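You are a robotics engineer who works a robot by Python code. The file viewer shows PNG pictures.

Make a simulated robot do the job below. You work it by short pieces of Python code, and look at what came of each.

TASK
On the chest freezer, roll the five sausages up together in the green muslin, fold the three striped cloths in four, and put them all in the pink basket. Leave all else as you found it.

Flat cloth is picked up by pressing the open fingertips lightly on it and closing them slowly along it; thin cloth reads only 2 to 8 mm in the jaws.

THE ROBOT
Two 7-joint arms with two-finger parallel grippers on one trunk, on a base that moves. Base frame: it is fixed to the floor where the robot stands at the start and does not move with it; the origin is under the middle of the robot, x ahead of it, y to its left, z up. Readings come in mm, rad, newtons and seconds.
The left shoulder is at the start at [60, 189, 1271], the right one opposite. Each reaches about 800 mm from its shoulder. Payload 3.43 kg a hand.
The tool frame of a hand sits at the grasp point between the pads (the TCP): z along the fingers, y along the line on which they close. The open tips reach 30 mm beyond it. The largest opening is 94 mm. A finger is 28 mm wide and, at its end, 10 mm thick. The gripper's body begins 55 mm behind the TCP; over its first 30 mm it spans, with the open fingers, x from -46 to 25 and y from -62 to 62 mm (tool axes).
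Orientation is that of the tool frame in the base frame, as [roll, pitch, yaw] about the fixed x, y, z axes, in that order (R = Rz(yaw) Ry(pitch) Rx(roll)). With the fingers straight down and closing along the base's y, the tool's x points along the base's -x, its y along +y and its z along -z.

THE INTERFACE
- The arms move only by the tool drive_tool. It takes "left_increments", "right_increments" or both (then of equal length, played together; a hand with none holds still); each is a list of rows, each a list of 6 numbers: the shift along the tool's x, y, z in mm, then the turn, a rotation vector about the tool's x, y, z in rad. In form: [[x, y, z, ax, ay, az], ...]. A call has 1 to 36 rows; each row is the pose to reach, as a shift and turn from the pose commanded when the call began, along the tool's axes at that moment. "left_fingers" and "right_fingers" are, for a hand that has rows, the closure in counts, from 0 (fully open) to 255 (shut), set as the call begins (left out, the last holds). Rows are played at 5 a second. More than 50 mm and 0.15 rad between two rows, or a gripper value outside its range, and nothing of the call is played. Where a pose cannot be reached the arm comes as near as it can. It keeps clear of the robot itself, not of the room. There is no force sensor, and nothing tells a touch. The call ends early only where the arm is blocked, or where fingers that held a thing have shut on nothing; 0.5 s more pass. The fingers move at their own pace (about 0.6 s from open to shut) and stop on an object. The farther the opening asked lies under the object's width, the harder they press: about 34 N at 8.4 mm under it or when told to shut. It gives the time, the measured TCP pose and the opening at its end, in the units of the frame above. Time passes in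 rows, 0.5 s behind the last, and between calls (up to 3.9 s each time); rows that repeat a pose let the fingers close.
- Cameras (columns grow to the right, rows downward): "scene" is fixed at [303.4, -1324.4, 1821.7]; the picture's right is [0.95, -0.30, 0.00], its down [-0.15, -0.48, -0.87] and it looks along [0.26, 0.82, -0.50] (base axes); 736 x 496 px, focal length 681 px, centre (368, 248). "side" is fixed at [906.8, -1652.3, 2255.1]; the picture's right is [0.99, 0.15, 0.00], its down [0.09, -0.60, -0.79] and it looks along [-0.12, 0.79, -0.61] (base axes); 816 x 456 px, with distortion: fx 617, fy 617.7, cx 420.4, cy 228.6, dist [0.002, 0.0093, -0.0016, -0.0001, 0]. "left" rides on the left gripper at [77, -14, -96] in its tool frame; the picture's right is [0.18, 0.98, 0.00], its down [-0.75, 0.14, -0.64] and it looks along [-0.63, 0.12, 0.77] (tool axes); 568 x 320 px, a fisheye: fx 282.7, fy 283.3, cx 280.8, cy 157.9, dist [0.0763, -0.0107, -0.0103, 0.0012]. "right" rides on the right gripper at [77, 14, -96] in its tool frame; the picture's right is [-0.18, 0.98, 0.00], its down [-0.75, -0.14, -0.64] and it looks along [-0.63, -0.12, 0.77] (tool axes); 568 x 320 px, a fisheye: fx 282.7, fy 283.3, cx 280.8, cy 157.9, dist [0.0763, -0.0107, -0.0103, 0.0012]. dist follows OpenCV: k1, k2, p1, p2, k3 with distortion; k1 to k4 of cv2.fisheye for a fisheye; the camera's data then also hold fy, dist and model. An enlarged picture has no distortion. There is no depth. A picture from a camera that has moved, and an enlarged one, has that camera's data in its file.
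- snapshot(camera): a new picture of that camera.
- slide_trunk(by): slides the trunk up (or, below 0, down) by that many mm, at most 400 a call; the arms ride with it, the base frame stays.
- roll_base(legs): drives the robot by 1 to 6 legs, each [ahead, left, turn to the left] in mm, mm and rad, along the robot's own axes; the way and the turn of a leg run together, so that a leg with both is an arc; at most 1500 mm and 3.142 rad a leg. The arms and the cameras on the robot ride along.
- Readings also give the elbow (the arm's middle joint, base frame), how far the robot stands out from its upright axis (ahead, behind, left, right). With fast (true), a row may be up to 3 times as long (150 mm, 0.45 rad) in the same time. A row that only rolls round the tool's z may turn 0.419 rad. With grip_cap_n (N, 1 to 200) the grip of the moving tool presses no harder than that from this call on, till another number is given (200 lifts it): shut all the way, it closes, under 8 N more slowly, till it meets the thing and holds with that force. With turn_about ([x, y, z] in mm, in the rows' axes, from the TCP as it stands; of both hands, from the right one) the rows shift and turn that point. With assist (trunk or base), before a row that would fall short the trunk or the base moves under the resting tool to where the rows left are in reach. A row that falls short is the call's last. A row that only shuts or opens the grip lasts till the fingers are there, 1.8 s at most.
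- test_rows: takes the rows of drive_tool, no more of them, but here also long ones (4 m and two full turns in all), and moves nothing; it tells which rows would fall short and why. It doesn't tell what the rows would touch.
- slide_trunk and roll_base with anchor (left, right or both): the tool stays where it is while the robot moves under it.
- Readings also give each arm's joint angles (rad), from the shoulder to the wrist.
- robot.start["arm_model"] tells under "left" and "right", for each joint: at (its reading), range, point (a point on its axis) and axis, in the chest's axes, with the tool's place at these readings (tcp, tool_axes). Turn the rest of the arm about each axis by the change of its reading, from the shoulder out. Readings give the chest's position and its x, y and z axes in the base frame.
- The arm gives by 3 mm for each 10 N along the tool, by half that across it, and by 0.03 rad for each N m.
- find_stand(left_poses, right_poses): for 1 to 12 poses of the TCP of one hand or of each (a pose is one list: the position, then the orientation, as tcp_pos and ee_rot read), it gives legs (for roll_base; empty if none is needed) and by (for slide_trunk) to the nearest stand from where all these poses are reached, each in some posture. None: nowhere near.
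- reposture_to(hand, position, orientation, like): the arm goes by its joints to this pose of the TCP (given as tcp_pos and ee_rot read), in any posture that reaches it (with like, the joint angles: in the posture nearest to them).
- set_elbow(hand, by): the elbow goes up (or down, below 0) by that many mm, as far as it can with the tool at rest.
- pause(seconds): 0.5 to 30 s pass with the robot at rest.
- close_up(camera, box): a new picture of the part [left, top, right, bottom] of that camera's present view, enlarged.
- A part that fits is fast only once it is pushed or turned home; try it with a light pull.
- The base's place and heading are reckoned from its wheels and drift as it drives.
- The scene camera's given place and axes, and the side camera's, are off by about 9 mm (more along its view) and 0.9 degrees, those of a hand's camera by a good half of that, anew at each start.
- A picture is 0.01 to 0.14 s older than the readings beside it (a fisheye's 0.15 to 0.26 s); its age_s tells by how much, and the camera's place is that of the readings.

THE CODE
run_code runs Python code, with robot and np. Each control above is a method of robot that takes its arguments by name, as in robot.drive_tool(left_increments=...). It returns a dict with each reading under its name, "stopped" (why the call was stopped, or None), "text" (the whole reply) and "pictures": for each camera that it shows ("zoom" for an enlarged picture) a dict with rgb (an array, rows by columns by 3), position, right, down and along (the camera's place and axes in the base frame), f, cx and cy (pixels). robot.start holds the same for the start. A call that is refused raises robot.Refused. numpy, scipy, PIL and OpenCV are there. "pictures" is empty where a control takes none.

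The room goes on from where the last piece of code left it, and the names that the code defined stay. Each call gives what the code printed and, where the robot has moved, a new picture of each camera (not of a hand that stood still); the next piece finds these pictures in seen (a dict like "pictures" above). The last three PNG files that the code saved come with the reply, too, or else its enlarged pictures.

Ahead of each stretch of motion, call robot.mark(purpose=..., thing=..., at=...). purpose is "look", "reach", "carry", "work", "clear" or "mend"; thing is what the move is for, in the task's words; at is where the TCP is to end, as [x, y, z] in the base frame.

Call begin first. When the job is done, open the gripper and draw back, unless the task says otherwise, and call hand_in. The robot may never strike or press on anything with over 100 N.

Request:
begin()

```text
The code runs in /workdir/runs/start0.
time_s: 0.0
left_tcp_pos: [403.5, 247.0, 1072.3]
left_ee_rot: [-3.14, -0.01, -3.142]
left_width: 94.1
left_joint angles: [0.166, 0.396, 0.384, 1.902, -0.002, 0.468, -0.164]
left_elbow: [255.0, 222.0, 1505.9]
right_tcp_pos: [334.4, -90.3, 1011.1]
right_ee_rot: [-3.14, -0.009, 3.137]
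right_width: 94.1
right_joint angles: [-0.344, 0.421, 0.536, 2.026, 0.007, 0.166, 0.342]
right_elbow: [261.9, -116.9, 1479.0]
trunk travel left (down, up): [-843.0, 147.0]
robot x, y, heading: [-1.3, -3.6, 0.001]
stands out: [450.0, 230.0, 310.0, 270.0]
chest position: [1.8, 0.6, 1270.3]
chest axes: [[1.0, 0.0, -0.0015], [0.0, 1.0, -0.0005], [0.0015, 0.0005, 1.0]]
at 0 s; pictures: scene, right, left, side
```

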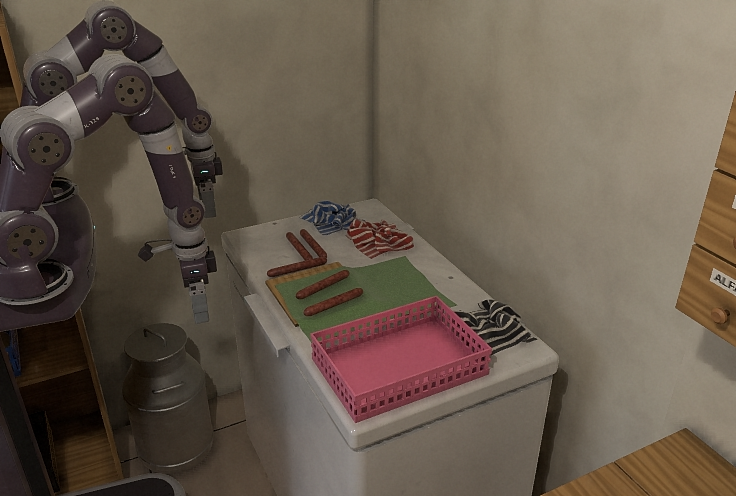

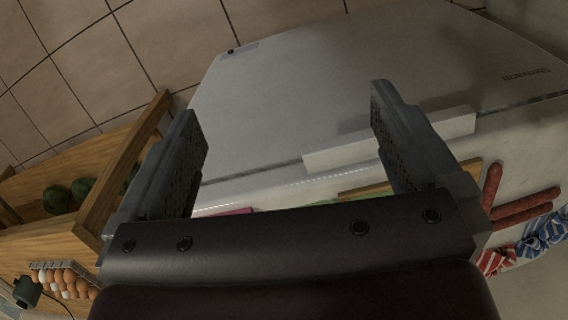

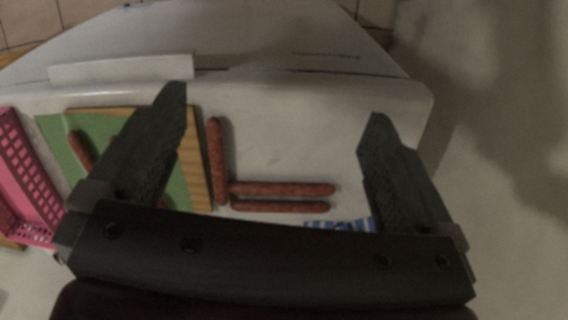

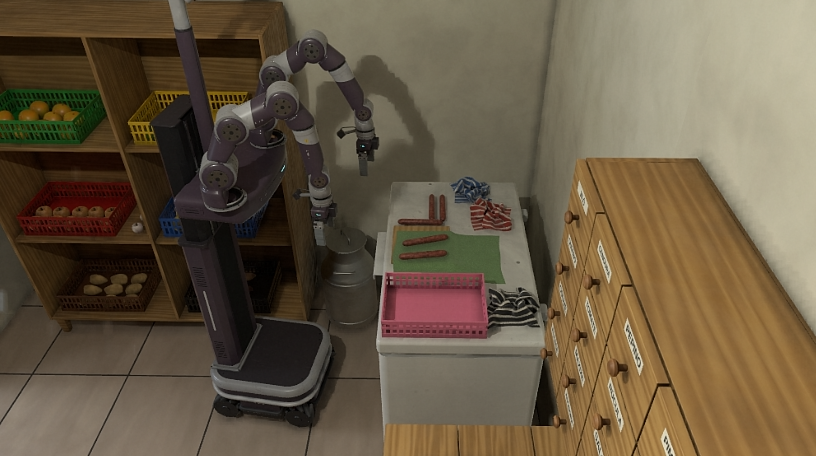

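```python
import numpy as np, cv2
from PIL import Image
print(robot.start.keys())
print(robot.start['arm_model'])
for k,v in robot.start['pictures'].items():
    print(k,{a:(b if a!='rgb' else b.shape) for a,b in v.items()})
z1=robot.close_up(camera='scene',box=[210,180,570,440])
z2=robot.close_up(camera='side',box=[360,165,560,355])
print(z1['text'])
for z in (z1,z2):
  print({a:(b if a!='rgb' else b.shape) for a,b in z['pictures']['zoom'].items()})
```

```text
dict_keys(['stopped', 'text', 'time_s', 'left_tcp_pos', 'left_ee_rot', 'left_width', 'left_joint angles', 'left_elbow', 'right_tcp_pos', 'right_ee_rot', 'right_width', 'right_joint angles', 'right_elbow', 'trunk travel left (down, up)', 'robot x, y, heading', 'stands out', 'chest position', 'chest axes', 'pictures', 'arm_model'])
{'left': {'at': [0.16633, 0.39636, 0.38415, 1.90171, -0.00244, 0.46862, -0.16389], 'range': [[-2.25147, 2.25147], [-0.31416, 2.70526], [-0.45379, 1.65806], [0.03491, 2.56563], [-2.86234, 2.86234], [-2.00713, 0.95993], [-3.00197, 3.00197]], 'point': [[58.2, 188.2, -99.4], [58.1, 188.2, 0.6], [118.3, 198.3, 147.1], [252.6, 220.8, 235.7], [321.2, 232.4, 173.6], [401.9, 245.9, 8.9], [401.3, 245.9, -61.1]], 'axis': [[-0.0015, -0.0005, 1.0], [-0.1656, 0.9862, 0.0002], [-0.1656, 0.9862, 0.0002], [-0.1656, 0.9862, 0.0002], [-0.4385, -0.0739, 0.8957], [-0.1634, 0.9866, 0.0013], [0.0078, -0.0001, 1.0]], 'slides': [False, False, False, False, False, False, False], 'tcp': [400.3, 246.0, -196.1], 'tool_axes': [[-1.0, -0.0003, 0.0078], [-0.0003, 1.0, 0.0001], [-0.0078, 0.0001, -1.0]]}, 'right': {'at': [-0.34366, 0.42097, 0.53617, 2.0265, 0.00716, 0.16511, 0.34156], 'range': [[-2.25147, 2.25147], [-0.31416, 2.70526], [-0.45379, 1.65806], [0.03491, 2.56563], [-2.86234, 2.86234], [-2.00713, 0.95993], [-3.00197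, 3.00197]], 'point': [[58.2, -189.4, -99.6], [58.1, -189.5, 0.4], [119.0, -167.7, 145.4], [259.9, -117.2, 208.7], [305.0, -101.1, 128.8], [332.6, -91.2, -52.8], [332.2, -91.3, -122.8]], 'axis': [[0.0015, 0.0005, -1.0], [-0.3369, 0.9415, 0.0], [-0.3369, 0.9415, 0.0], [-0.3369, 0.9415, 0.0], [0.1496, 0.0535, -0.9873], [-0.3303, 0.9439, 0.0011], [-0.0056, -0.0008, -1.0]], 'slides': [False, False, False, False, False, False, False], 'tcp': [331.4, -91.4, -257.8], 'tool_axes': [[-1.0, 0.005, 0.0056], [0.005, 1.0, -0.0008], [-0.0056, -0.0008, -1.0]]}}
scene {'position': array([  303.4, -1324.4,  1821.7]), 'right': array([ 0.9528, -0.3036,  0.    ]), 'down': array([-0.1523, -0.4779, -0.8651]), 'along': array([ 0.2626,  0.8243, -0.5016]), 'f': 681.4, 'cx': 368.0, 'cy': 248.0, 'age_s': 0.032, 'rgb': (496, 736, 3)}
right {'position': array([ 259.3,  -75.7, 1107.6]), 'right': array([ 0.1885,  0.9821, -0.0039]), 'down': array([ 0.7589, -0.1432,  0.6353]), 'along': array([ 0.6234, -0.1227, -0.7723]), 'f': 282.7, 'cx': 280.8, 'cy': 157.9, 'fy': 283.3, 'dist': array([ 0.0763, -0.0107, -0.0103,  0.0012]), 'model': 'fisheye', 'age_s': 0.209, 'rgb': (320, 568, 3)}
left {'position': array([ 327.8,  233.5, 1169.4]), 'right': array([-1.848e-01,  9.828e-01,  8.000e-04]), 'down': array([0.7609, 0.1426, 0.6331]), 'along': array([ 0.6222,  0.1176, -0.7741]), 'f': 282.7, 'cx': 280.8, 'cy': 157.9, 'fy': 283.3, 'dist': array([ 0.0763, -0.0107, -0.0103,  0.0012]), 'model': 'fisheye', 'age_s': 0.216, 'rgb': (320, 568, 3)}
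side {'position': array([  906.8, -1652.3,  2255.1]), 'right': array([0.9885, 0.1515, 0.    ]), 'down': array([ 0.0919, -0.5997, -0.7949]), 'along': array([-0.1204,  0.7857, -0.6067]), 'f': 617.0, 'cx': 420.4, 'cy': 228.6, 'fy': 617.7, 'dist': array([ 0.002 ,  0.0093, -0.0016, -0.0001,  0.    ]), 'model': 'radial', 'age_s': 0.035, 'rgb': (456, 816, 3)}
1.91 times; it has an f, cx and cy of its own
{'position': array([  303.4, -1324.4,  1821.7]), 'right': array([ 0.9528, -0.3036,  0.    ]), 'down': array([-0.1523, -0.4779, -0.8651]), 'along': array([ 0.2626,  0.8243, -0.5016]), 'f': 1299.9, 'cx': 326.0, 'cy': 129.7, 'age_s': 0.032, 'rgb': (496, 736, 3)}
{'position': array([  906.8, -1652.3,  2255.1]), 'right': array([0.9885, 0.1515, 0.    ]), 'down': array([ 0.0919, -0.5997, -0.7949]), 'along': array([-0.1204,  0.7857, -0.6067]), 'f': 1470.7, 'cx': 313.5, 'cy': 151.2, 'age_s': 0.035, 'rgb': (453, 816, 3)}
at 0 s; pictures: 002_zoom.png, 003_zoom.png
```

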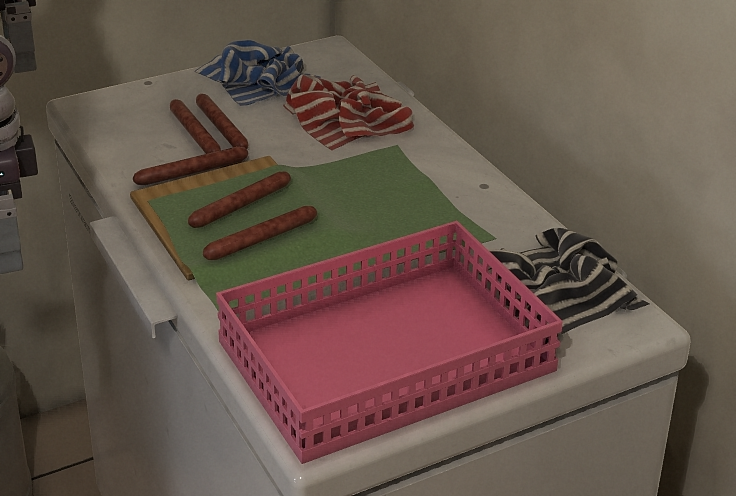

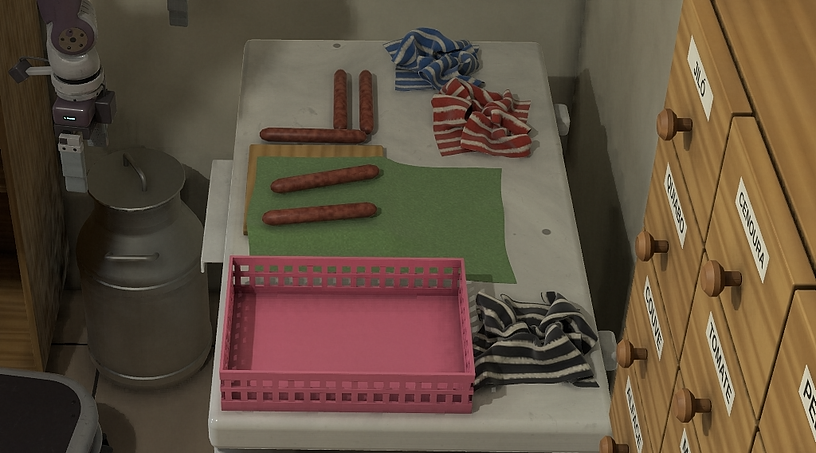

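```python
Z={}
Z['sc_cl']=robot.close_up(camera='scene',box=[295,190,425,270])['pictures']['zoom']
Z['sd_cl']=robot.close_up(camera='side',box=[425,170,545,240])['pictures']['zoom']
Z['sd_bk']=robot.close_up(camera='side',box=[450,275,560,340])['pictures']['zoom']
```

```text
at 0 s; pictures: 004_zoom.png, 005_zoom.png, 006_zoom.png
```

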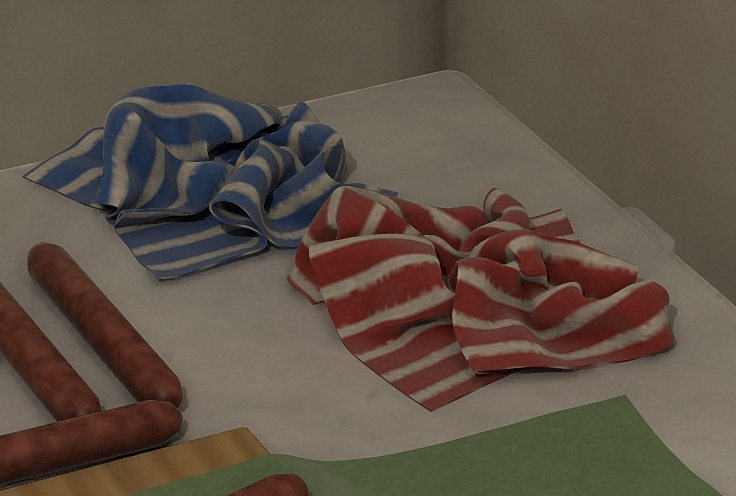

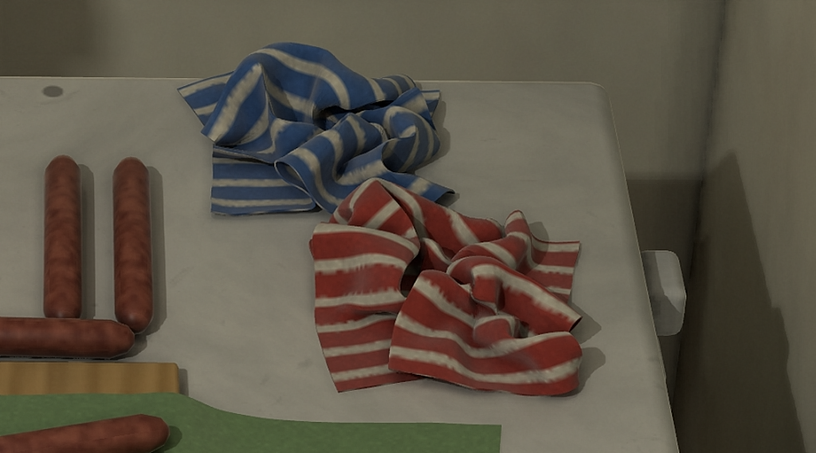

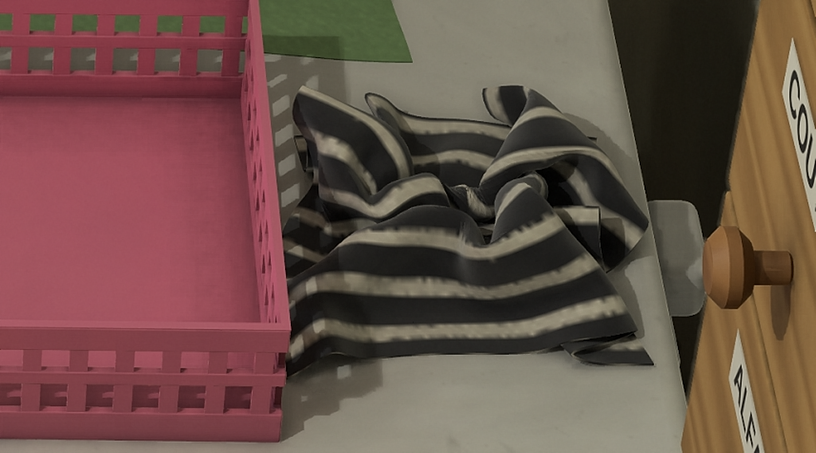

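```python
Z['sc_mu']=robot.close_up(camera='scene',box=[250,220,470,350])['pictures']['zoom']
Z['sd_mu']=robot.close_up(camera='side',box=[370,185,530,290])['pictures']['zoom']
Z['sc_bk']=robot.close_up(camera='scene',box=[430,280,560,370])['pictures']['zoom']
```

```text
at 0 s; pictures: 007_zoom.png, 008_zoom.png, 009_zoom.png
```

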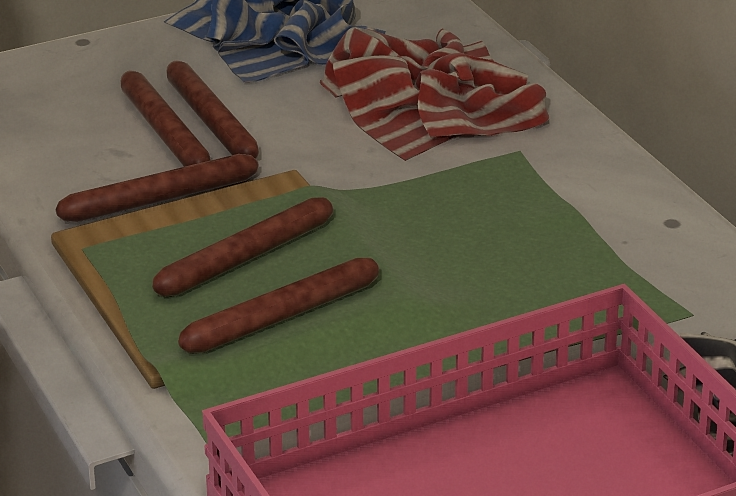

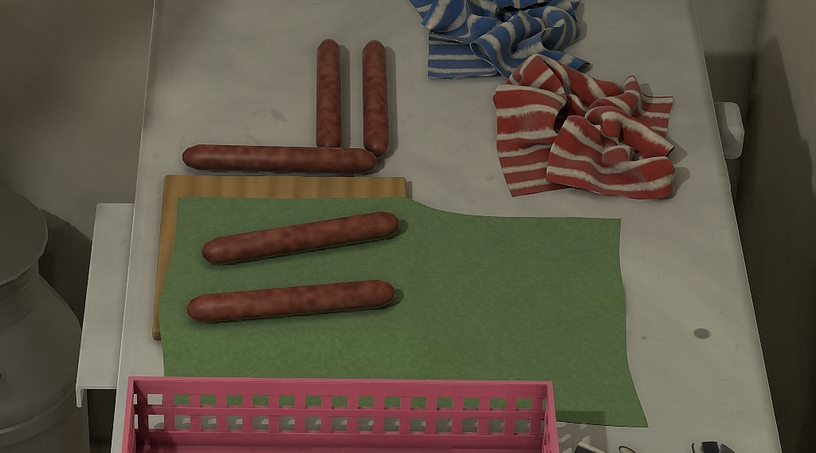

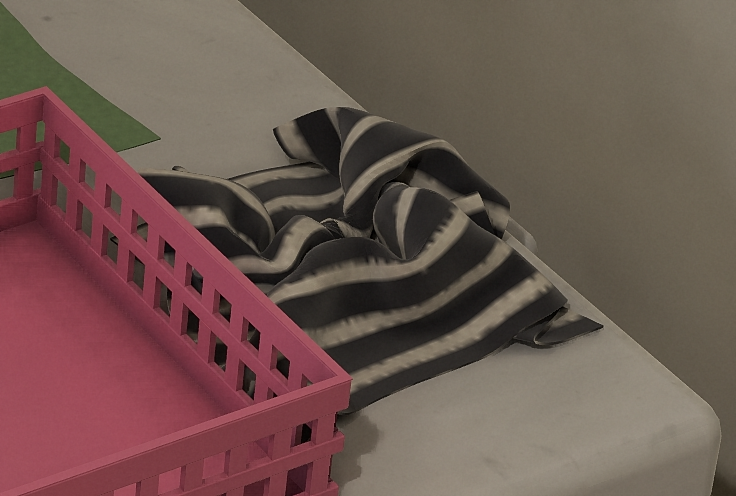

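```python
from scipy.spatial.transform import Rotation as Rot
from scipy.optimize import least_squares
np.set_printoptions(precision=1,suppress=True,linewidth=160)
def cam_R(p):
    R=np.array([p['right'],p['down'],p['along']],float)
    u,s,vt=np.linalg.svd(R); return u@vt
def Kmat(p): return np.array([[p['f'],0,p['cx']],[0,p.get('fy',p['f']),p['cy']],[0,0,1.]])
def ray(p,uv):
    uv=np.array(uv,float).reshape(1,1,2)
    m=p.get('model')
    if m=='fisheye': n=cv2.fisheye.undistortPoints(uv,Kmat(p),np.array(p['dist'],float)).ravel()
    elif m=='radial': n=cv2.undistortPoints(uv,Kmat(p),np.array(p['dist'],float)).ravel()
    else: n=np.array([(uv[0,0,0]-p['cx'])/p['f'],(uv[0,0,1]-p['cy'])/p.get('fy',p['f'])])
    d=cam_R(p).T@np.array([n[0],n[1],1.]); return np.array(p['position'],float),d/np.linalg.norm(d)
def proj(p,X):
    X=np.atleast_2d(np.array(X,float)); c=(X-p['position'])@cam_R(p).T
    m=p.get('model')
    if m=='fisheye':
        r=np.hypot(c[:,0],c[:,1]); th=np.arctan2(r,c[:,2]); k=p['dist']
        td=th*(1+k[0]*th**2+k[1]*th**4+k[2]*th**6+k[3]*th**8)
        s=td/np.maximum(r,1e-9)
        out=np.c_[p['f']*c[:,0]*s+p['cx'],p['fy']*c[:,1]*s+p['cy']]
    elif m=='radial':
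        out=cv2.projectPoints(c.reshape(-1,1,3),np.zeros(3),np.zeros(3),Kmat(p),np.array(p['dist'],float))[0].reshape(-1,2)
    else: out=np.c_[p['f']*c[:,0]/c[:,2]+p['cx'],p.get('fy',p['f'])*c[:,1]/c[:,2]+p['cy']]
    return out if len(out)>1 else out[0]
def onz(p,uv,z):
    o,d=ray(p,uv); return o+d*(z-o[2])/d[2]
def tri(*obs):
    A=np.zeros((3,3));b=np.zeros(3);rs=[ray(p,uv) for p,uv in obs]
    for o,d in rs:
        M=np.eye(3)-np.outer(d,d);A+=M;b+=M@o
    X=np.linalg.solve(A,b)
    return X,[round(float(np.linalg.norm(np.cross(X-o,d))),1) for o,d in rs]
S0=robot.start['pictures']
Z['sc0']=z1['pictures']['zoom'];Z['sd0']=z2['pictures']['zoom']
pairs={
'mus_farL':((Z['sc_mu'],(521,151)),(Z['sd_mu'],(620,219))),
'mus_farR':((Z['sc_mu'],(693,316)),(Z['sd_mu'],(648,427))),
'mus_nearL':((Z['sc_mu'],(83,249)),(Z['sd_mu'],(178,197))),
'board_nL':((Z['sc_mu'],(52,233)),(Z['sd_mu'],(165,176))),
'board_fL':((Z['sc_mu'],(297,170)),(Z['sd_mu'],(405,178))),
'dotA':((Z['sc_mu'],(672,223)),(Z['sd_mu'],(702,333))),
'dotB':((Z['sc_cl'],(0,0)),(Z['sd_cl'],(52,91))),
'dotB2':((Z['sc_mu'],(82,42)),(Z['sd_cl'],(52,91))),
'bask_fL':((Z['sc_mu'],(625,285)),(Z['sd_mu'],(553,381))),
'bask_nL':((Z['sc_mu'],(203,410)),(Z['sd_mu'],(129,377))),
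'bask_nR':((Z['sc0'],(301,413)),(Z['sd0'],(219,373))),
'bask_fR':((Z['sc0'],(563,321)),(Z['sd0'],(474,374))),
'bask_nRb':((Z['sc0'],(303,463)),(Z['sd0'],(221,411))),
'red_c':((Z['sc_cl'],(431,411)),(Z['sd_cl'],(338,392))),
'blue_c':((Z['sc_cl'],(23,177)),(Z['sd_cl'],(178,89))),
'blue_c2':((Z['sc_cl'],(160,280)),(Z['sd_cl'],(212,214))),
'blk_c':((Z['sc_bk'],(604,327)),(Z['sd_bk'],(654,364))),
}
del pairs['dotB']
for k,v in pairs.items(): print(k,*tri(*v))
```

```text
mus_farL [919.6 236.  812.1] [12.1, 12.1]
mus_farR [956.6 -37.5 815. ] [11.1, 11.1]
mus_nearL [530.6 192.6 820. ] [8.7, 8.7]
board_nL [512.1 226.2 817.2] [9.5, 9.5]
board_fL [725.7 256.2 818.5] [10.8, 10.8]
dotA [995.9  89.9 812.8] [12.1, 12.1]
dotB2 [604.2 574.8 796.9] [12.5, 12.5]
bask_fL [879.  -78.5 887.6] [9.6, 9.6]
bask_nL [ 553.5 -127.9  888.4] [7.5, 7.5]
bask_nR [ 586.4 -359.6  895.1] [7.0, 7.0]
bask_fR [ 908.1 -312.5  898.6] [9.1, 9.1]
bask_nRb [ 587.  -362.   827.2] [7.0, 7.0]
red_c [822.5 258.6 808. ] [11.7, 11.7]
blue_c [687.2 590.3 797. ] [12.8, 12.8]
blue_c2 [727.1 434.7 806.3] [12.2, 12.2]
blk_c [1075.  -233.3  822.7] [11.0, 11.0]
at 0 s; pictures: none, as the robot has not moved
```

```python
Z['sc_g']=robot.close_up(camera='scene',box=[130,150,290,335])['pictures']['zoom']
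Z['sd_g']=robot.close_up(camera='side',box=[280,125,420,255])['pictures']['zoom']
Z['sd_base']=robot.close_up(camera='side',box=[190,210,430,440])['pictures']['zoom']
def Rm(e): return Rot.from_euler('xyz',e).as_matrix()
st=robot.start
for h in('left','right'):
    T=np.array(st[h+'_tcp_pos']);R=Rm(st[h+'_ee_rot'])
    pts=[T+R@np.array([x,y,30]) for y in(-57,-47,47,57) for x in(-14,14)]
    print(h,proj(Z['sc_g'],pts),proj(Z['sd_g'],pts),sep='\n')
```

```text
left
[[407.1 189.6]
 [376.  193.7]
 [405.7 184.8]
 [374.8 188.9]
 [393.1 141.6]
 [363.5 145.3]
 [391.8 137.3]
 [362.3 140.9]]
[[456.8 182.3]
 [430.5 179.8]
 [458.9 177.2]
 [432.7 174.7]
 [478.3 130.9]
 [453.  128.6]
 [480.3 126.2]
 [455.  123.9]]
right
[[381.7 468.3]
 [344.6 474.6]
 [380.2 460.9]
 [343.3 467.2]
 [367.2 395.6]
 [332.1 401.2]
 [365.9 389. ]
 [331.  394.5]]
[[308.1 423.1]
 [279.3 420. ]
 [311.1 416.5]
 [282.4 413.4]
 [338.1 357.1]
 [310.4 354.2]
 [340.9 351. ]
 [313.3 348.1]]
at 0 s; pictures: 010_zoom.png, 011_zoom.png, 012_zoom.png
```

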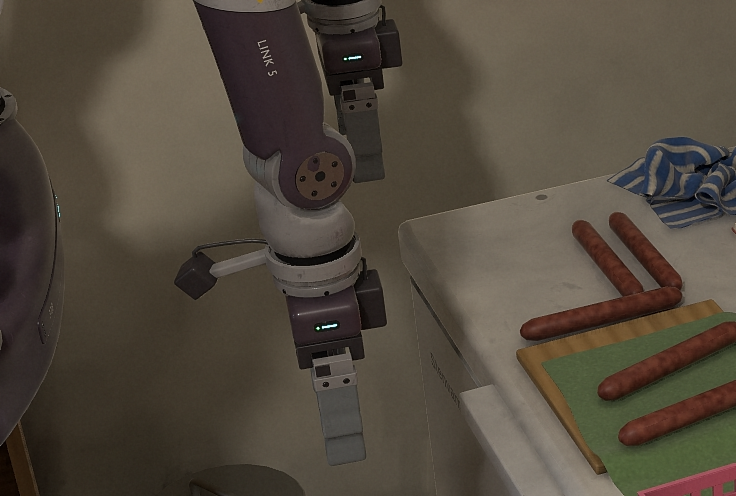

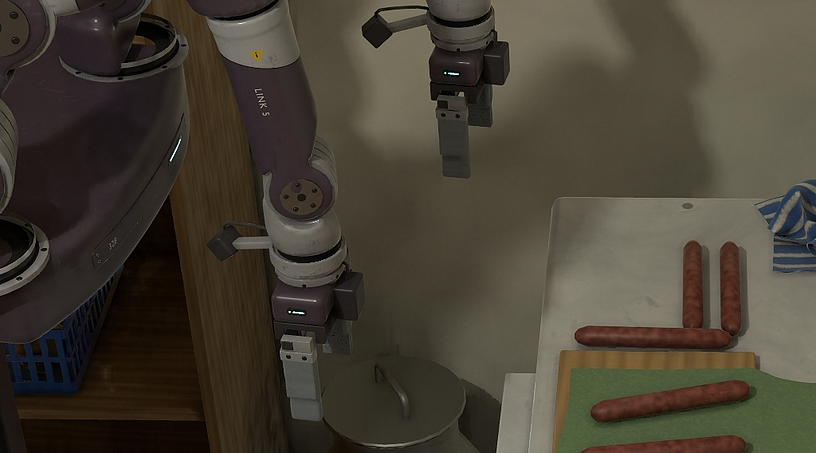

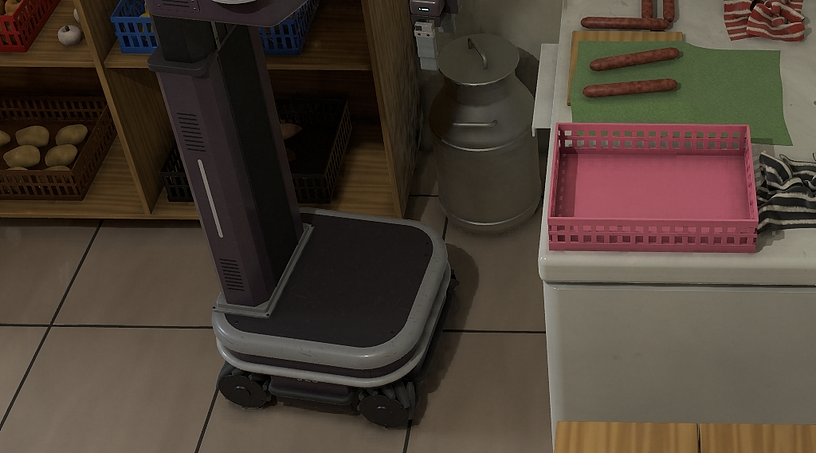

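```python
Z['L0']=robot.close_up(camera='left',box=[150,70,390,240])['pictures']['zoom']
Z['L0b']=robot.close_up(camera='left',box=[0,40,220,200])['pictures']['zoom']
Z['R0']=robot.close_up(camera='right',box=[290,60,568,290])['pictures']['zoom']
for k in('L0','L0b','R0'): print({a:(b if a!='rgb' else b.shape) for a,b in Z[k].items()})
```

```text
{'position': array([ 327.8,  233.5, 1169.4]), 'right': array([-0.2,  1. ,  0. ]), 'down': array([0.8, 0.1, 0.6]), 'along': array([ 0.6,  0.1, -0.8]), 'f': 619.5, 'cx': 312.0, 'cy': 291.0, 'age_s': 0.216, 'rgb': (568, 568, 3)}
{'position': array([ 327.8,  233.5, 1169.4]), 'right': array([-0.2,  1. ,  0. ]), 'down': array([0.8, 0.1, 0.6]), 'along': array([ 0.6,  0.1, -0.8]), 'f': 444.7, 'cx': 664.9, 'cy': 376.9, 'age_s': 0.216, 'rgb': (568, 568, 3)}
{'position': array([ 259.3,  -75.7, 1107.6]), 'right': array([ 0.2,  1. , -0. ]), 'down': array([ 0.8, -0.1,  0.6]), 'along': array([ 0.6, -0.1, -0.8]), 'f': 361.6, 'cx': -12.0, 'cy': 244.5, 'age_s': 0.209, 'rgb': (568, 568, 3)}
at 0 s; pictures: 013_zoom.png, 014_zoom.png, 015_zoom.png
```

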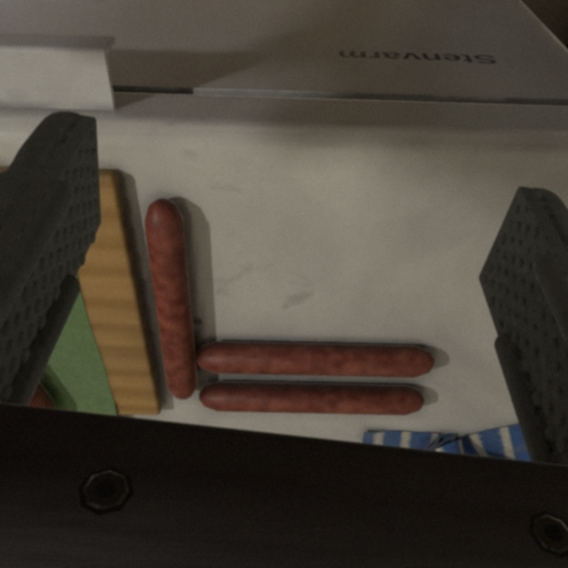

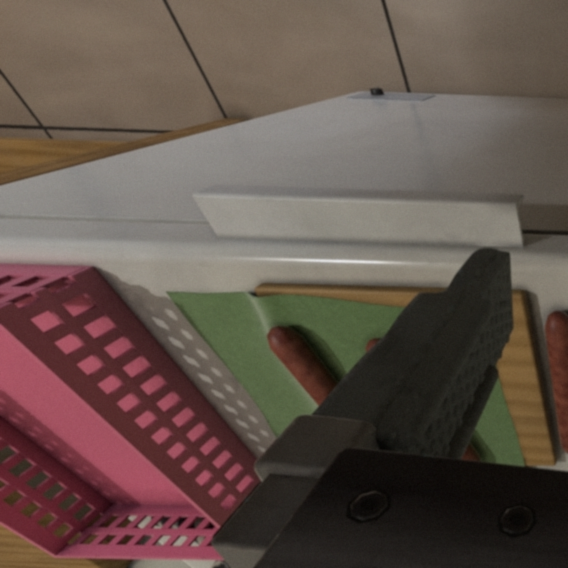

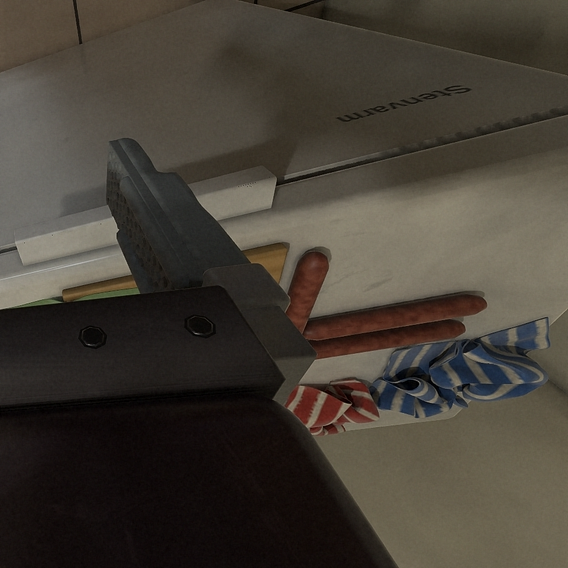

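```python
def corr(p,c):
    q=dict(p);R=cam_R(p)
    q['position']=np.array(p['position'],float)+R.T@c[3:6]
    R2=Rot.from_rotvec(c[:3]).as_matrix().T@R
    q['right'],q['down'],q['along']=R2
    return q
CAMS=['scene','side','left','right']
OBS=[] # (cam,pic,uv,name or xyz,sigma_px)
def add(cam,p,uv,pt,s=1.5): OBS.append((cam,{k:v for k,v in p.items() if k!='rgb'},np.array(uv,float),pt,s))
def tip(h,x,y,r=st): return np.array(r[h+'_tcp_pos'])+Rm(r[h+'_ee_rot'])@np.array([x,y,30])
add('scene',Z['sc_g'],(366,459),tip('right',-14,-57),3);add('scene',Z['sc_g'],(329,465),tip('right',14,-57),3)
add('scene',Z['sc_g'],(385,178),tip('left',-14,-57),3);add('scene',Z['sc_g'],(354,182),tip('left',14,-57),3)
add('side',Z['sd_g'],(470,178),tip('left',-14,-57),3);add('side',Z['sd_g'],(443,175.5),tip('left',14,-57),3)
add('side',Z['sd_g'],(321,421),tip('right',-14,-57),3);add('side',Z['sd_g'],(292,418),tip('right',14,-57),3)
for k,v in pairs.items():
    add('scene',*v[0],k);add('side',*v[1],k)
add('left',Z['L0'],(363,432),'blue_c2');add('right',Z['R0'],(393,350),'blue_c2',2)
add('right',Z['R0'],(548,318),'blue_c')
add('left',Z['L0'],(118,172),'board_nL',2.5);add('left',Z['L0'],(158,413),'board_fL',2.5);add('right',Z['R0'],(288,245),'board_nL',2.5)
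add('left',Z['L0b'],(526,293),'board_nL',2.5)
add('left',Z['L0b'],(57,555),'bask_fR',3);add('left',Z['L0b'],(0,310),'bask_nLx',3)
OBS.pop()
# sausage tips (axis ends)
add('left',Z['L0'],(433,360),'s4a',3);add('right',Z['R0'],(486,303),'s4a',3)
OBS.pop();OBS.pop()
FLAT=['mus_farL','mus_farR','dotA','dotB2','red_c','blue_c','blue_c2','blk_c']
def bundle(verbose=True):
    global CC,PT,ZT
    names=sorted({o[3] for o in OBS if isinstance(o[3],str)})
    x0=[np.zeros(24),[810.]]
    for n in names: x0.append(tri(*[(o[1],o[2]) for o in OBS if isinstance(o[3],str) and o[3]==n])[0])
    x0=np.concatenate(x0)
    def res(x):
        r=[];C={c:x[6*i:6*i+6] for i,c in enumerate(CAMS)};P={n:x[25+3*i:28+3*i] for i,n in enumerate(names)}
        for cam,p,uv,pt,s in OBS:
            X=P[pt] if isinstance(pt,str) else pt
            r+=list((proj(corr(p,C[cam]),X)-uv)/s)
        for c in CAMS:
            k=1 if c in('scene','side') else .6
            r+=list(C[c][:3]/(0.010*k))+list(C[c][3:]/(np.array([6,6,9])*k))
        for n in FLAT:
            if n in P: r.append((P[n][2]-x[24]-(0 if n.startswith('dot') else 2))/1.5)
        return np.array(r)
    s=least_squares(res,x0,loss='soft_l1',x_scale='jac')
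    x=s.x;CC={c:x[6*i:6*i+6] for i,c in enumerate(CAMS)};PT={n:x[25+3*i:28+3*i] for i,n in enumerate(names)};ZT=x[24]
    if verbose:
        r=res(x)
        for c in CAMS: print(c,np.degrees(CC[c][:3]).round(2).tolist(),CC[c][3:])
        print('ZT',ZT)
        for n in names: print(n,PT[n])
        for i,o in enumerate(OBS):
            if np.abs(r[2*i:2*i+2]).max()>1.3: print('res',o[0],o[2],o[3],r[2*i:2*i+2]*o[4])
bundle()
```

```text
scene [-0.44, 0.83, 0.59] [-6.   0.8 -3.2]
side [-0.1, -0.39, -0.05] [ 1.6 -1.   4.6]
left [0.06, -0.42, 0.11] [-0.9 -0.2  0.6]
right [-0.06, 0.31, -0.35] [ 0.9  0.4 -2.7]
ZT 846.0105340050986
bask_fL [ 869.6 -129.2  914.9]
bask_fR [ 900.5 -344.8  915.7]
bask_nL [ 553.3 -176.7  918.2]
bask_nR [ 584.  -394.   918.3]
bask_nRb [ 584.4 -397.   852.6]
blk_c [1060.5 -276.6  848.1]
blue_c [684.9 481.8 847.8]
blue_c2 [723.1 345.5 849.1]
board_fL [721.2 181.5 857. ]
board_nL [515.  154.4 856.2]
dotA [982.2  27.2 846. ]
dotB2 [605.8 470.3 846.1]
mus_farL [908.3 163.9 848.2]
mus_farR [944.  -93.9 847.4]
mus_nearL [533.1 118.8 861.2]
red_c [814.2 182.1 847.5]
at 0 s; pictures: none, as the robot has not moved
```

```python
def C(cam,p): return corr(p,CC[cam])
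def ortho(p,z,xr=(450,1130),yr=(-480,560),s=1.0,grid=50,name=None):
    # image: up = +x, left = +y
    ys=np.arange(yr[1],yr[0],-1/s);xs=np.arange(xr[1],xr[0],-1/s)
    Y,X=np.meshgrid(ys,xs)
    uv=proj(p,np.c_[X.ravel(),Y.ravel(),np.full(X.size,z)]).astype(np.float32).reshape(*X.shape,2)
    im=cv2.remap(np.ascontiguousarray(p['rgb']),uv[...,0],uv[...,1],cv2.INTER_CUBIC)
    im=np.clip((im/255.)**0.75*255*1.1,0,255).astype(np.uint8)
    if grid:
        ov=im.copy()
        for x in range(int(np.ceil(xr[0]/grid))*grid,int(xr[1]),grid):
            r=int(round((xr[1]-x)*s));cv2.line(ov,(0,r),(im.shape[1],r),(255,255,0),1)
        for y in range(int(np.ceil(yr[0]/grid))*grid,int(yr[1]),grid):
            c=int(round((yr[1]-y)*s));cv2.line(ov,(c,0),(c,im.shape[0]),(255,255,0),1)
        im=cv2.addWeighted(ov,.22,im,.78,0)
        for x in range(int(np.ceil(xr[0]/grid))*grid,int(xr[1]),grid):
            cv2.putText(im,str(x),(2,int((xr[1]-x)*s)-2),0,.4,(255,255,0),1)
        for y in range(int(np.ceil(yr[0]/grid))*grid,int(yr[1]),grid):
            cv2.putText(im,str(y),(int((yr[1]-y)*s)+2,12),0,.4,(255,255,0),1)
    if name: Image.fromarray(im).save(name)
    return im
ortho(C('side',Z['sd0']),ZT,name='o1.png',s=1.1);ortho(C('scene',Z['sc0']),ZT,name='o2.png',s=1.1)
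pb=C('side',Z['sd_base'])
for n,uv,z in [('wheelF',(388,428),0),('wheelB',(243,408),0),('topFR',(405,365),230),('topFL',(445,235),230),('churn bottom',(485,232),0),('churn lid',(479,60),560),('bumper',(432,335),150),('bumperL',(452,265),150)]:
    print(n,onz(pb,uv,z))
print(tri((C('scene',S0['scene']),(156,343)),(pb,(479,60))))
```

```text
wheelF [ 151.7 -188.6    0. ]
wheelB [-177.1 -189.     0. ]
topFR [ 217.  -189.8  230. ]
topFL [199.4 168.8 230. ]
churn bottom [215.9 400.9   0. ]
churn lid [244.9 398.8 560. ]
bumper [223.7 -47.2 150. ]
bumperL [212.7 152.9 150. ]
(array([203.8, 525.9, 453.9]), [0.8, 0.8])
at 0 s; pictures: o1.png, o2.png
```

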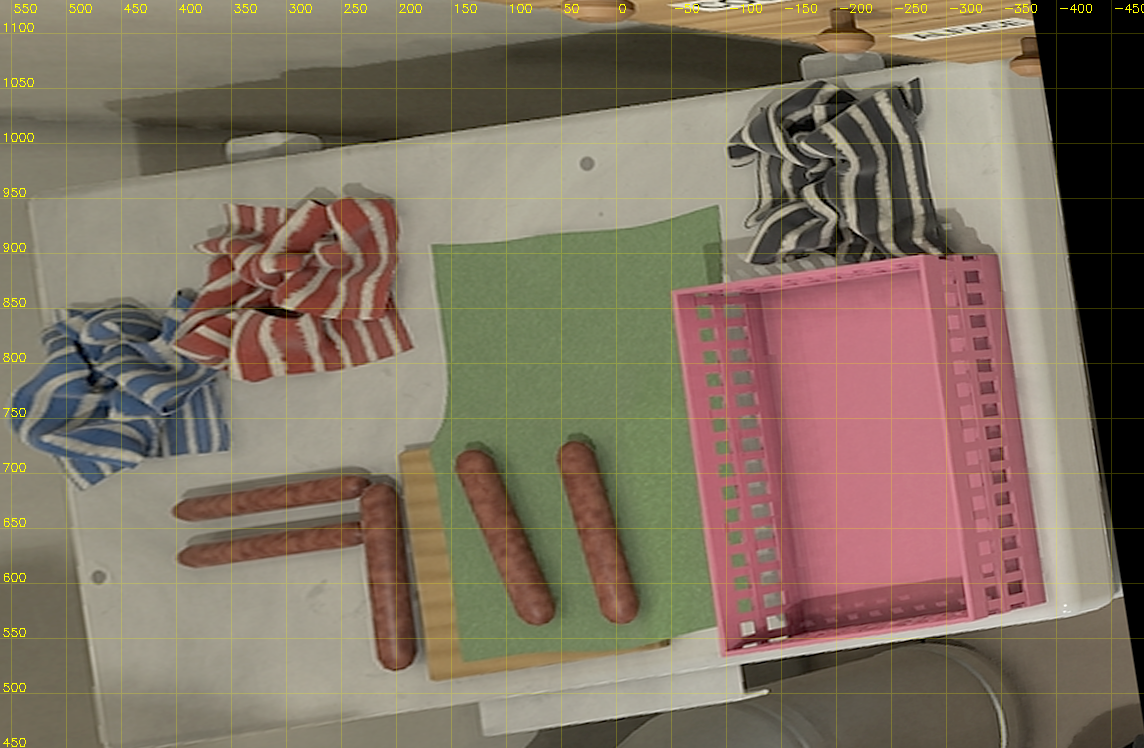

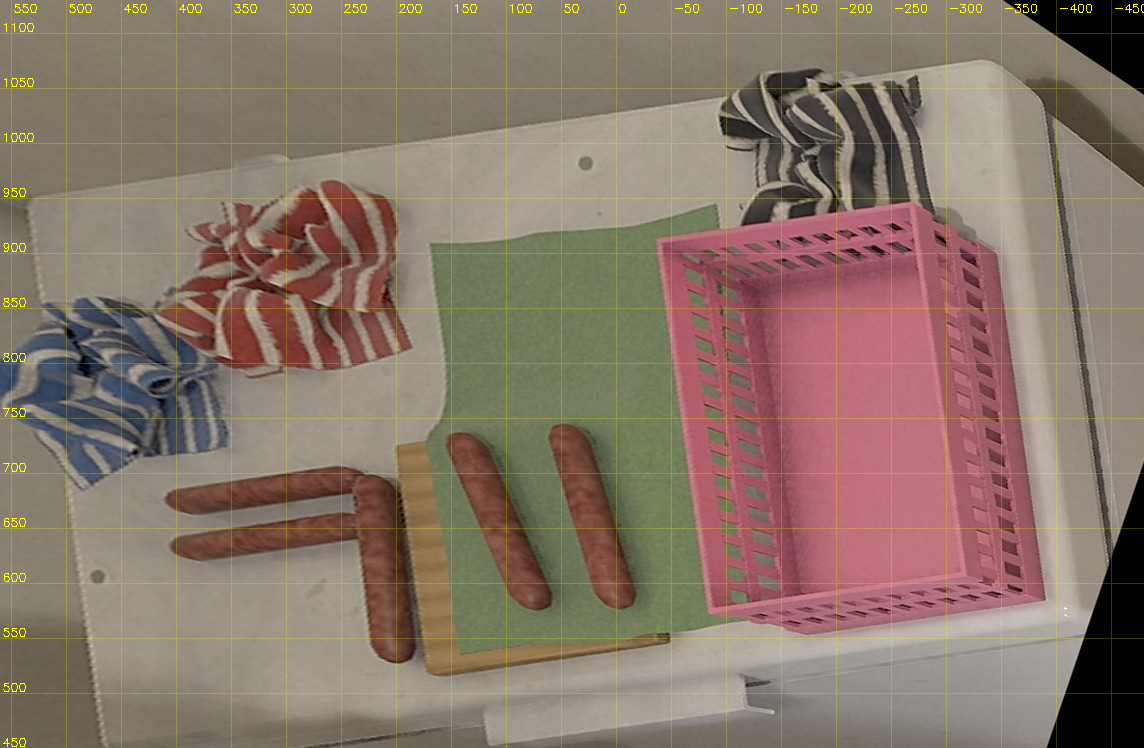

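```python
AM=robot.start['arm_model']
def fk_chest(h,q,links=False):
    m=AM[h];R=np.eye(3);t=np.zeros(3);pts=[]
    for i in range(7):
        a=np.array(m['axis'][i]);a=a/np.linalg.norm(a);p=np.array(m['point'][i])
        pts.append(R@p+t)
        Ri=Rot.from_rotvec(a*(q[i]-m['at'][i])).as_matrix()
        t=t+R@(p-Ri@p);R=R@Ri
    out=R@np.array(m['tcp'])+t,R@np.array(m['tool_axes']).T
    return (*out,np.array(pts)) if links else out
def ik(h,P,R,chest,head,q0=None):
    Rc=Rot.from_euler('z',head).as_matrix();Pc=Rc.T@(np.array(P)-chest);Rt=Rc.T@R
    rg=np.array(AM[h]['range']);q0=np.array(AM[h]['at'] if q0 is None else q0)
    q0=np.clip(q0,rg[:,0]+.03,rg[:,1]-.03)
    def f(q):
        p,r=fk_chest(h,q);return np.r_[(p-Pc),200*Rot.from_matrix(r@Rt.T).as_rotvec(),0.3*(q-q0)]
    s=least_squares(f,q0,bounds=(rg[:,0]+.02,rg[:,1]-.02),max_nfev=60)
    return s.x,np.linalg.norm(s.fun[:6])
TH=np.radians(8.2)
RF=Rot.from_euler('z',TH).as_matrix()
def W(u,v,z): return RF@np.array([u,v,z],float)
def F(P): return RF.T@np.array(P,float)
def orthoF(p,z,ur=(480,1040),vr=(-520,420),s=1.2,grid=50,name=None,gam=.75):
    vs=np.arange(vr[1],vr[0],-1/s);us=np.arange(ur[1],ur[0],-1/s)
    V,U=np.meshgrid(vs,us)
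    uv=proj(p,np.c_[U.ravel(),V.ravel(),np.full(U.size,z)]@RF.T).astype(np.float32).reshape(*U.shape,2)
    im=cv2.remap(np.ascontiguousarray(p['rgb']),uv[...,0],uv[...,1],cv2.INTER_CUBIC)
    im=np.clip((im/255.)**gam*255*1.1,0,255).astype(np.uint8)
    if grid:
        ov=im.copy()
        U0=range(int(np.ceil(ur[0]/grid))*grid,int(ur[1]),grid);V0=range(int(np.ceil(vr[0]/grid))*grid,int(vr[1]),grid)
        for x in U0: r=int(round((ur[1]-x)*s));cv2.line(ov,(0,r),(im.shape[1],r),(255,255,0),1)
        for y in V0: c=int(round((vr[1]-y)*s));cv2.line(ov,(c,0),(c,im.shape[0]),(255,255,0),1)
        im=cv2.addWeighted(ov,.22,im,.78,0)
        for x in U0: cv2.putText(im,str(x),(2,int((ur[1]-x)*s)-2),0,.4,(255,255,0),1)
        for y in V0: cv2.putText(im,str(y),(int((vr[1]-y)*s)+2,12),0,.4,(255,255,0),1)
    if name: Image.fromarray(im).save(name)
    return im
a=orthoF(C('side',Z['sd_mu']),ZT+12,ur=(520,760),vr=(-150,340),s=2.2,grid=20,name='o1.png')
a=orthoF(C('scene',Z['sc_mu']),ZT+12,ur=(520,760),vr=(-150,340),s=2.2,grid=20,name='o2.png')
a=orthoF(C('left',Z['L0']),ZT+12,ur=(520,760),vr=(-150,340),s=2.2,grid=20,name='o3.png')
```

```text
at 0 s; pictures: o1.png, o2.png, o3.png
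```

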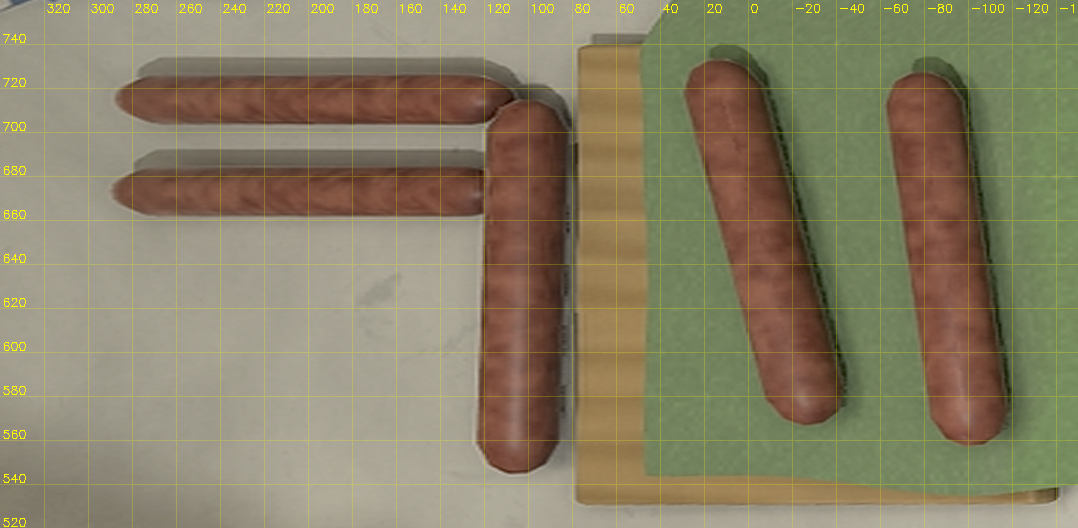

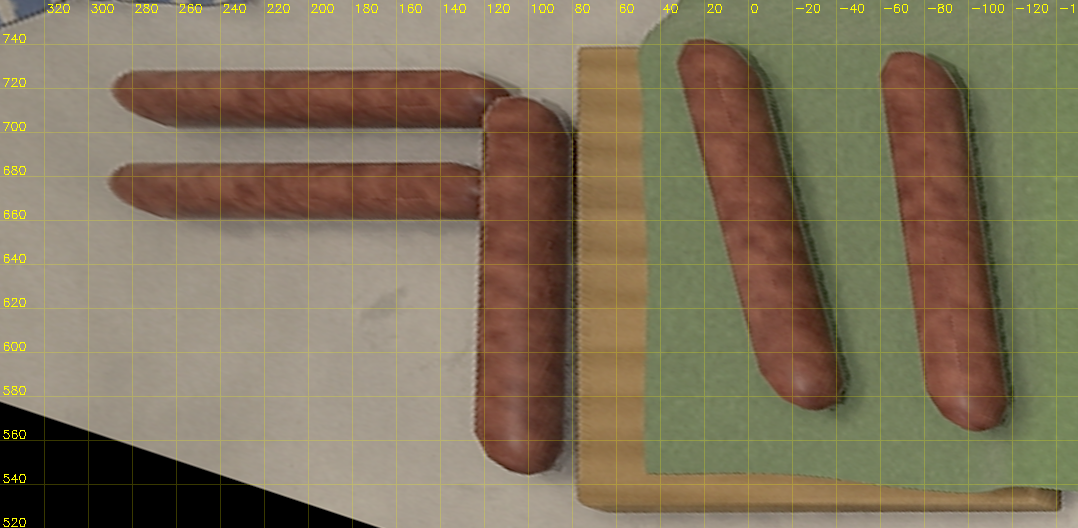

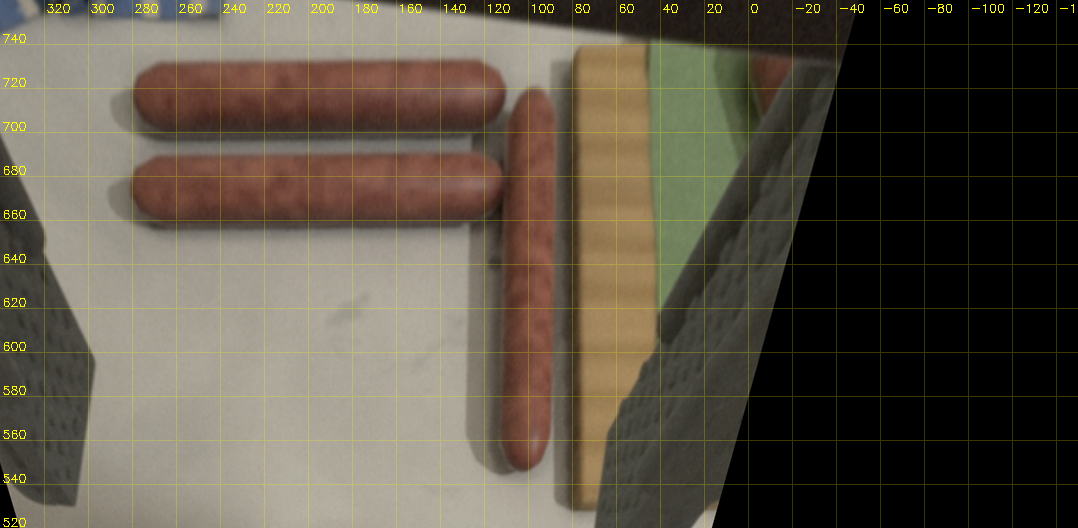

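```python
X,e=tri((C('left',Z['L0b']),(377,91)),(C('right',S0['right']),(230,51)));print('knob',F(X),e)
print('handle',F(tri((C('left',Z['L0b']),(521,203)),(C('right',Z['R0']),(276,178)))[0]))
for uv in [(230,122),(290,105),(350,93)]: print('body low',F(onz(C('left',Z['L0b']),uv,30)))
pz=robot.close_up(camera='right',box=[190,20,300,100])['pictures']['zoom']
def RT(yaw=0,tilt=0,side=0,tdir=0):
    """freezer-frame tool rotation: yaw 0 = closing along v, camera toward robot; tilt>0 fingers point toward direction tdir (deg from u)"""
    R0=np.diag([-1.,1,-1]);Ry=Rot.from_euler('z',np.radians(yaw)).as_matrix()
    ax=np.array([np.sin(np.radians(tdir)),-np.cos(np.radians(tdir)),0])
    return RF@Rot.from_rotvec(ax*np.radians(tilt)).as_matrix()@Ry@R0
print(RF.T@RT(0,30)[:,2])
chest=W(225,20,1270)
for h,P,yaw,t in [('right',(643,-102,886),8,0),('right',(712,-95,886),90,0),('right',(712,-95,886),-90,0),('left',(712,-95,886),90,0),('left',(712,-95,886),-90,0),('left',(695,196,879),90,0),('left',(695,196,879),-90,0),
  ('left',(895,15,875),0,25),('left',(890,15,870),0,35),('right',(895,-205,875),0,20),('right',(895,-205,875),0,30),('left',(560,15,885),0,60),('right',(560,-205,885),0,60),('right',(555,-205,876),0,0),('right',(555,-205,876),0,-25),('right',(730,-205,876),0,-45)]:
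    q,e=ik(h,W(*P),RT(yaw,t),chest,TH);print(h,P,yaw,t,q.round(2).tolist(),round(e,1))
```

```text
knob [ 495.3 -392.8  113.4] [4.5, 4.5]
handle [472.7  77.8 827.5]
body low [ 583.1 -795.6   30. ]
body low [ 544.4 -643.4   30. ]
body low [ 516.6 -501.2   30. ]
[ 0.5 -0.  -0.9]
right (643, -102, 886) 8 0 [-0.19, 0.94, 0.48, 1.57, -0.0, 0.15, 0.05] 0.0
right (712, -95, 886) 90 0 [-0.17, 1.1, 0.33, 1.33, -0.0, 0.38, -1.4] 0.0
right (712, -95, 886) -90 0 [-0.17, 1.1, 0.33, 1.33, -0.0, 0.38, 1.74] 0.0
left (712, -95, 886) 90 0 [-0.62, 1.44, 0.07, 0.9, 0.0, 0.74, 2.18] 0.0
left (712, -95, 886) -90 0 [-0.62, 1.43, 0.07, 0.9, 0.0, 0.74, -0.96] 0.0
left (695, 196, 879) 90 0 [-0.03, 1.07, 0.38, 1.4, 0.0, 0.29, 1.6] 0.0
left (695, 196, 879) -90 0 [-0.03, 1.07, 0.38, 1.4, 0.0, 0.29, -1.54] 0.0
left (895, 15, 875) 0 25 [-0.35, 1.93, -0.21, 0.34, -0.23, 0.67, 0.5] 3.1
left (890, 15, 870) 0 35 [-0.38, 1.72, -0.14, 0.81, 2.26, -0.28, -1.96] 0.0
right (895, -205, 875) 0 20 [0.07, 1.64, -0.02, 0.67, 0.04, 0.51, -0.1] 0.0
right (895, -205, 875) 0 30 [0.07, 1.47, 0.17, 0.82, 0.22, 0.16, -0.28] 0.0
left (560, 15, 885) 0 60 [-1.1, 1.1, 0.85, 1.55, 0.96, -1.23, 0.33] 0.0
right (560, -205, 885) 0 60 [0.35, 0.99, 1.28, 1.48, -0.3, -1.63, -0.2] 0.0
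right (555, -205, 876) 0 0 [0.13, 0.83, 0.68, 1.78, 0.01, -0.14, -0.14] 0.0
right (555, -205, 876) 0 -25 [0.1, 1.05, 0.44, 1.55, -0.08, 0.54, -0.02] 0.0
right (730, -205, 876) 0 -45 [0.06, 1.55, -0.21, 1.27, -0.05, 0.94, -0.03] 85.8
at 0 s; pictures: 016_zoom.png
```

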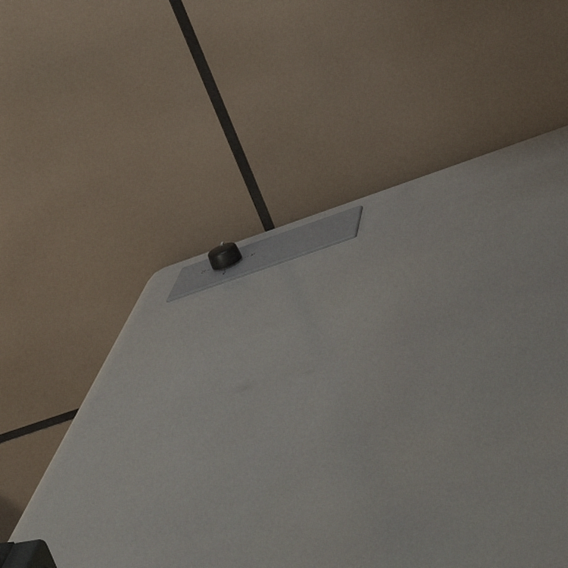

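```python
tgt=W(228,0,0)[:2]-np.array([-1.3,-3.6]);th=TH-0.001
V=np.array([[np.sin(th)/th,-(1-np.cos(th))/th],[(1-np.cos(th))/th,np.sin(th)/th]])
ab=np.linalg.solve(V,tgt);print(ab)
robot.mark(purpose='reach',thing='sausages on the chest freezer',at=[float(a) for a in W(228+335,-87,1011)])
r=robot.roll_base(legs=[[float(ab[0]),float(ab[1]),float(th)]])
print(r['text'])
```

```text
[229.2  19.9]
time_s: 2.2
left_tcp_pos: [591.6, 337.5, 1071.8]
left_ee_rot: [-3.14, -0.014, -2.998]
left_width: 94.1
left_joint angles: [0.166, 0.398, 0.384, 1.901, -0.002, 0.471, -0.164]
left_elbow: [447.1, 291.1, 1504.9]
right_tcp_pos: [571.2, -6.3, 1010.7]
right_ee_rot: [-3.14, -0.011, -3.003]
right_width: 94.1
right_joint angles: [-0.342, 0.422, 0.536, 2.025, 0.007, 0.168, 0.34]
right_elbow: [502.0, -43.0, 1478.8]
trunk travel left (down, up): [-843.0, 147.0]
robot x, y, heading: [223.9, 36.7, 0.142]
stands out: [460.0, 250.0, 310.0, 270.0]
chest position: [229.1, 36.8, 1270.1]
chest axes: [[0.9899, 0.1418, -0.0027], [-0.1418, 0.9899, -0.0006], [0.0026, 0.001, 1.0]]
at 2 s; pictures: scene, right, left, side
```

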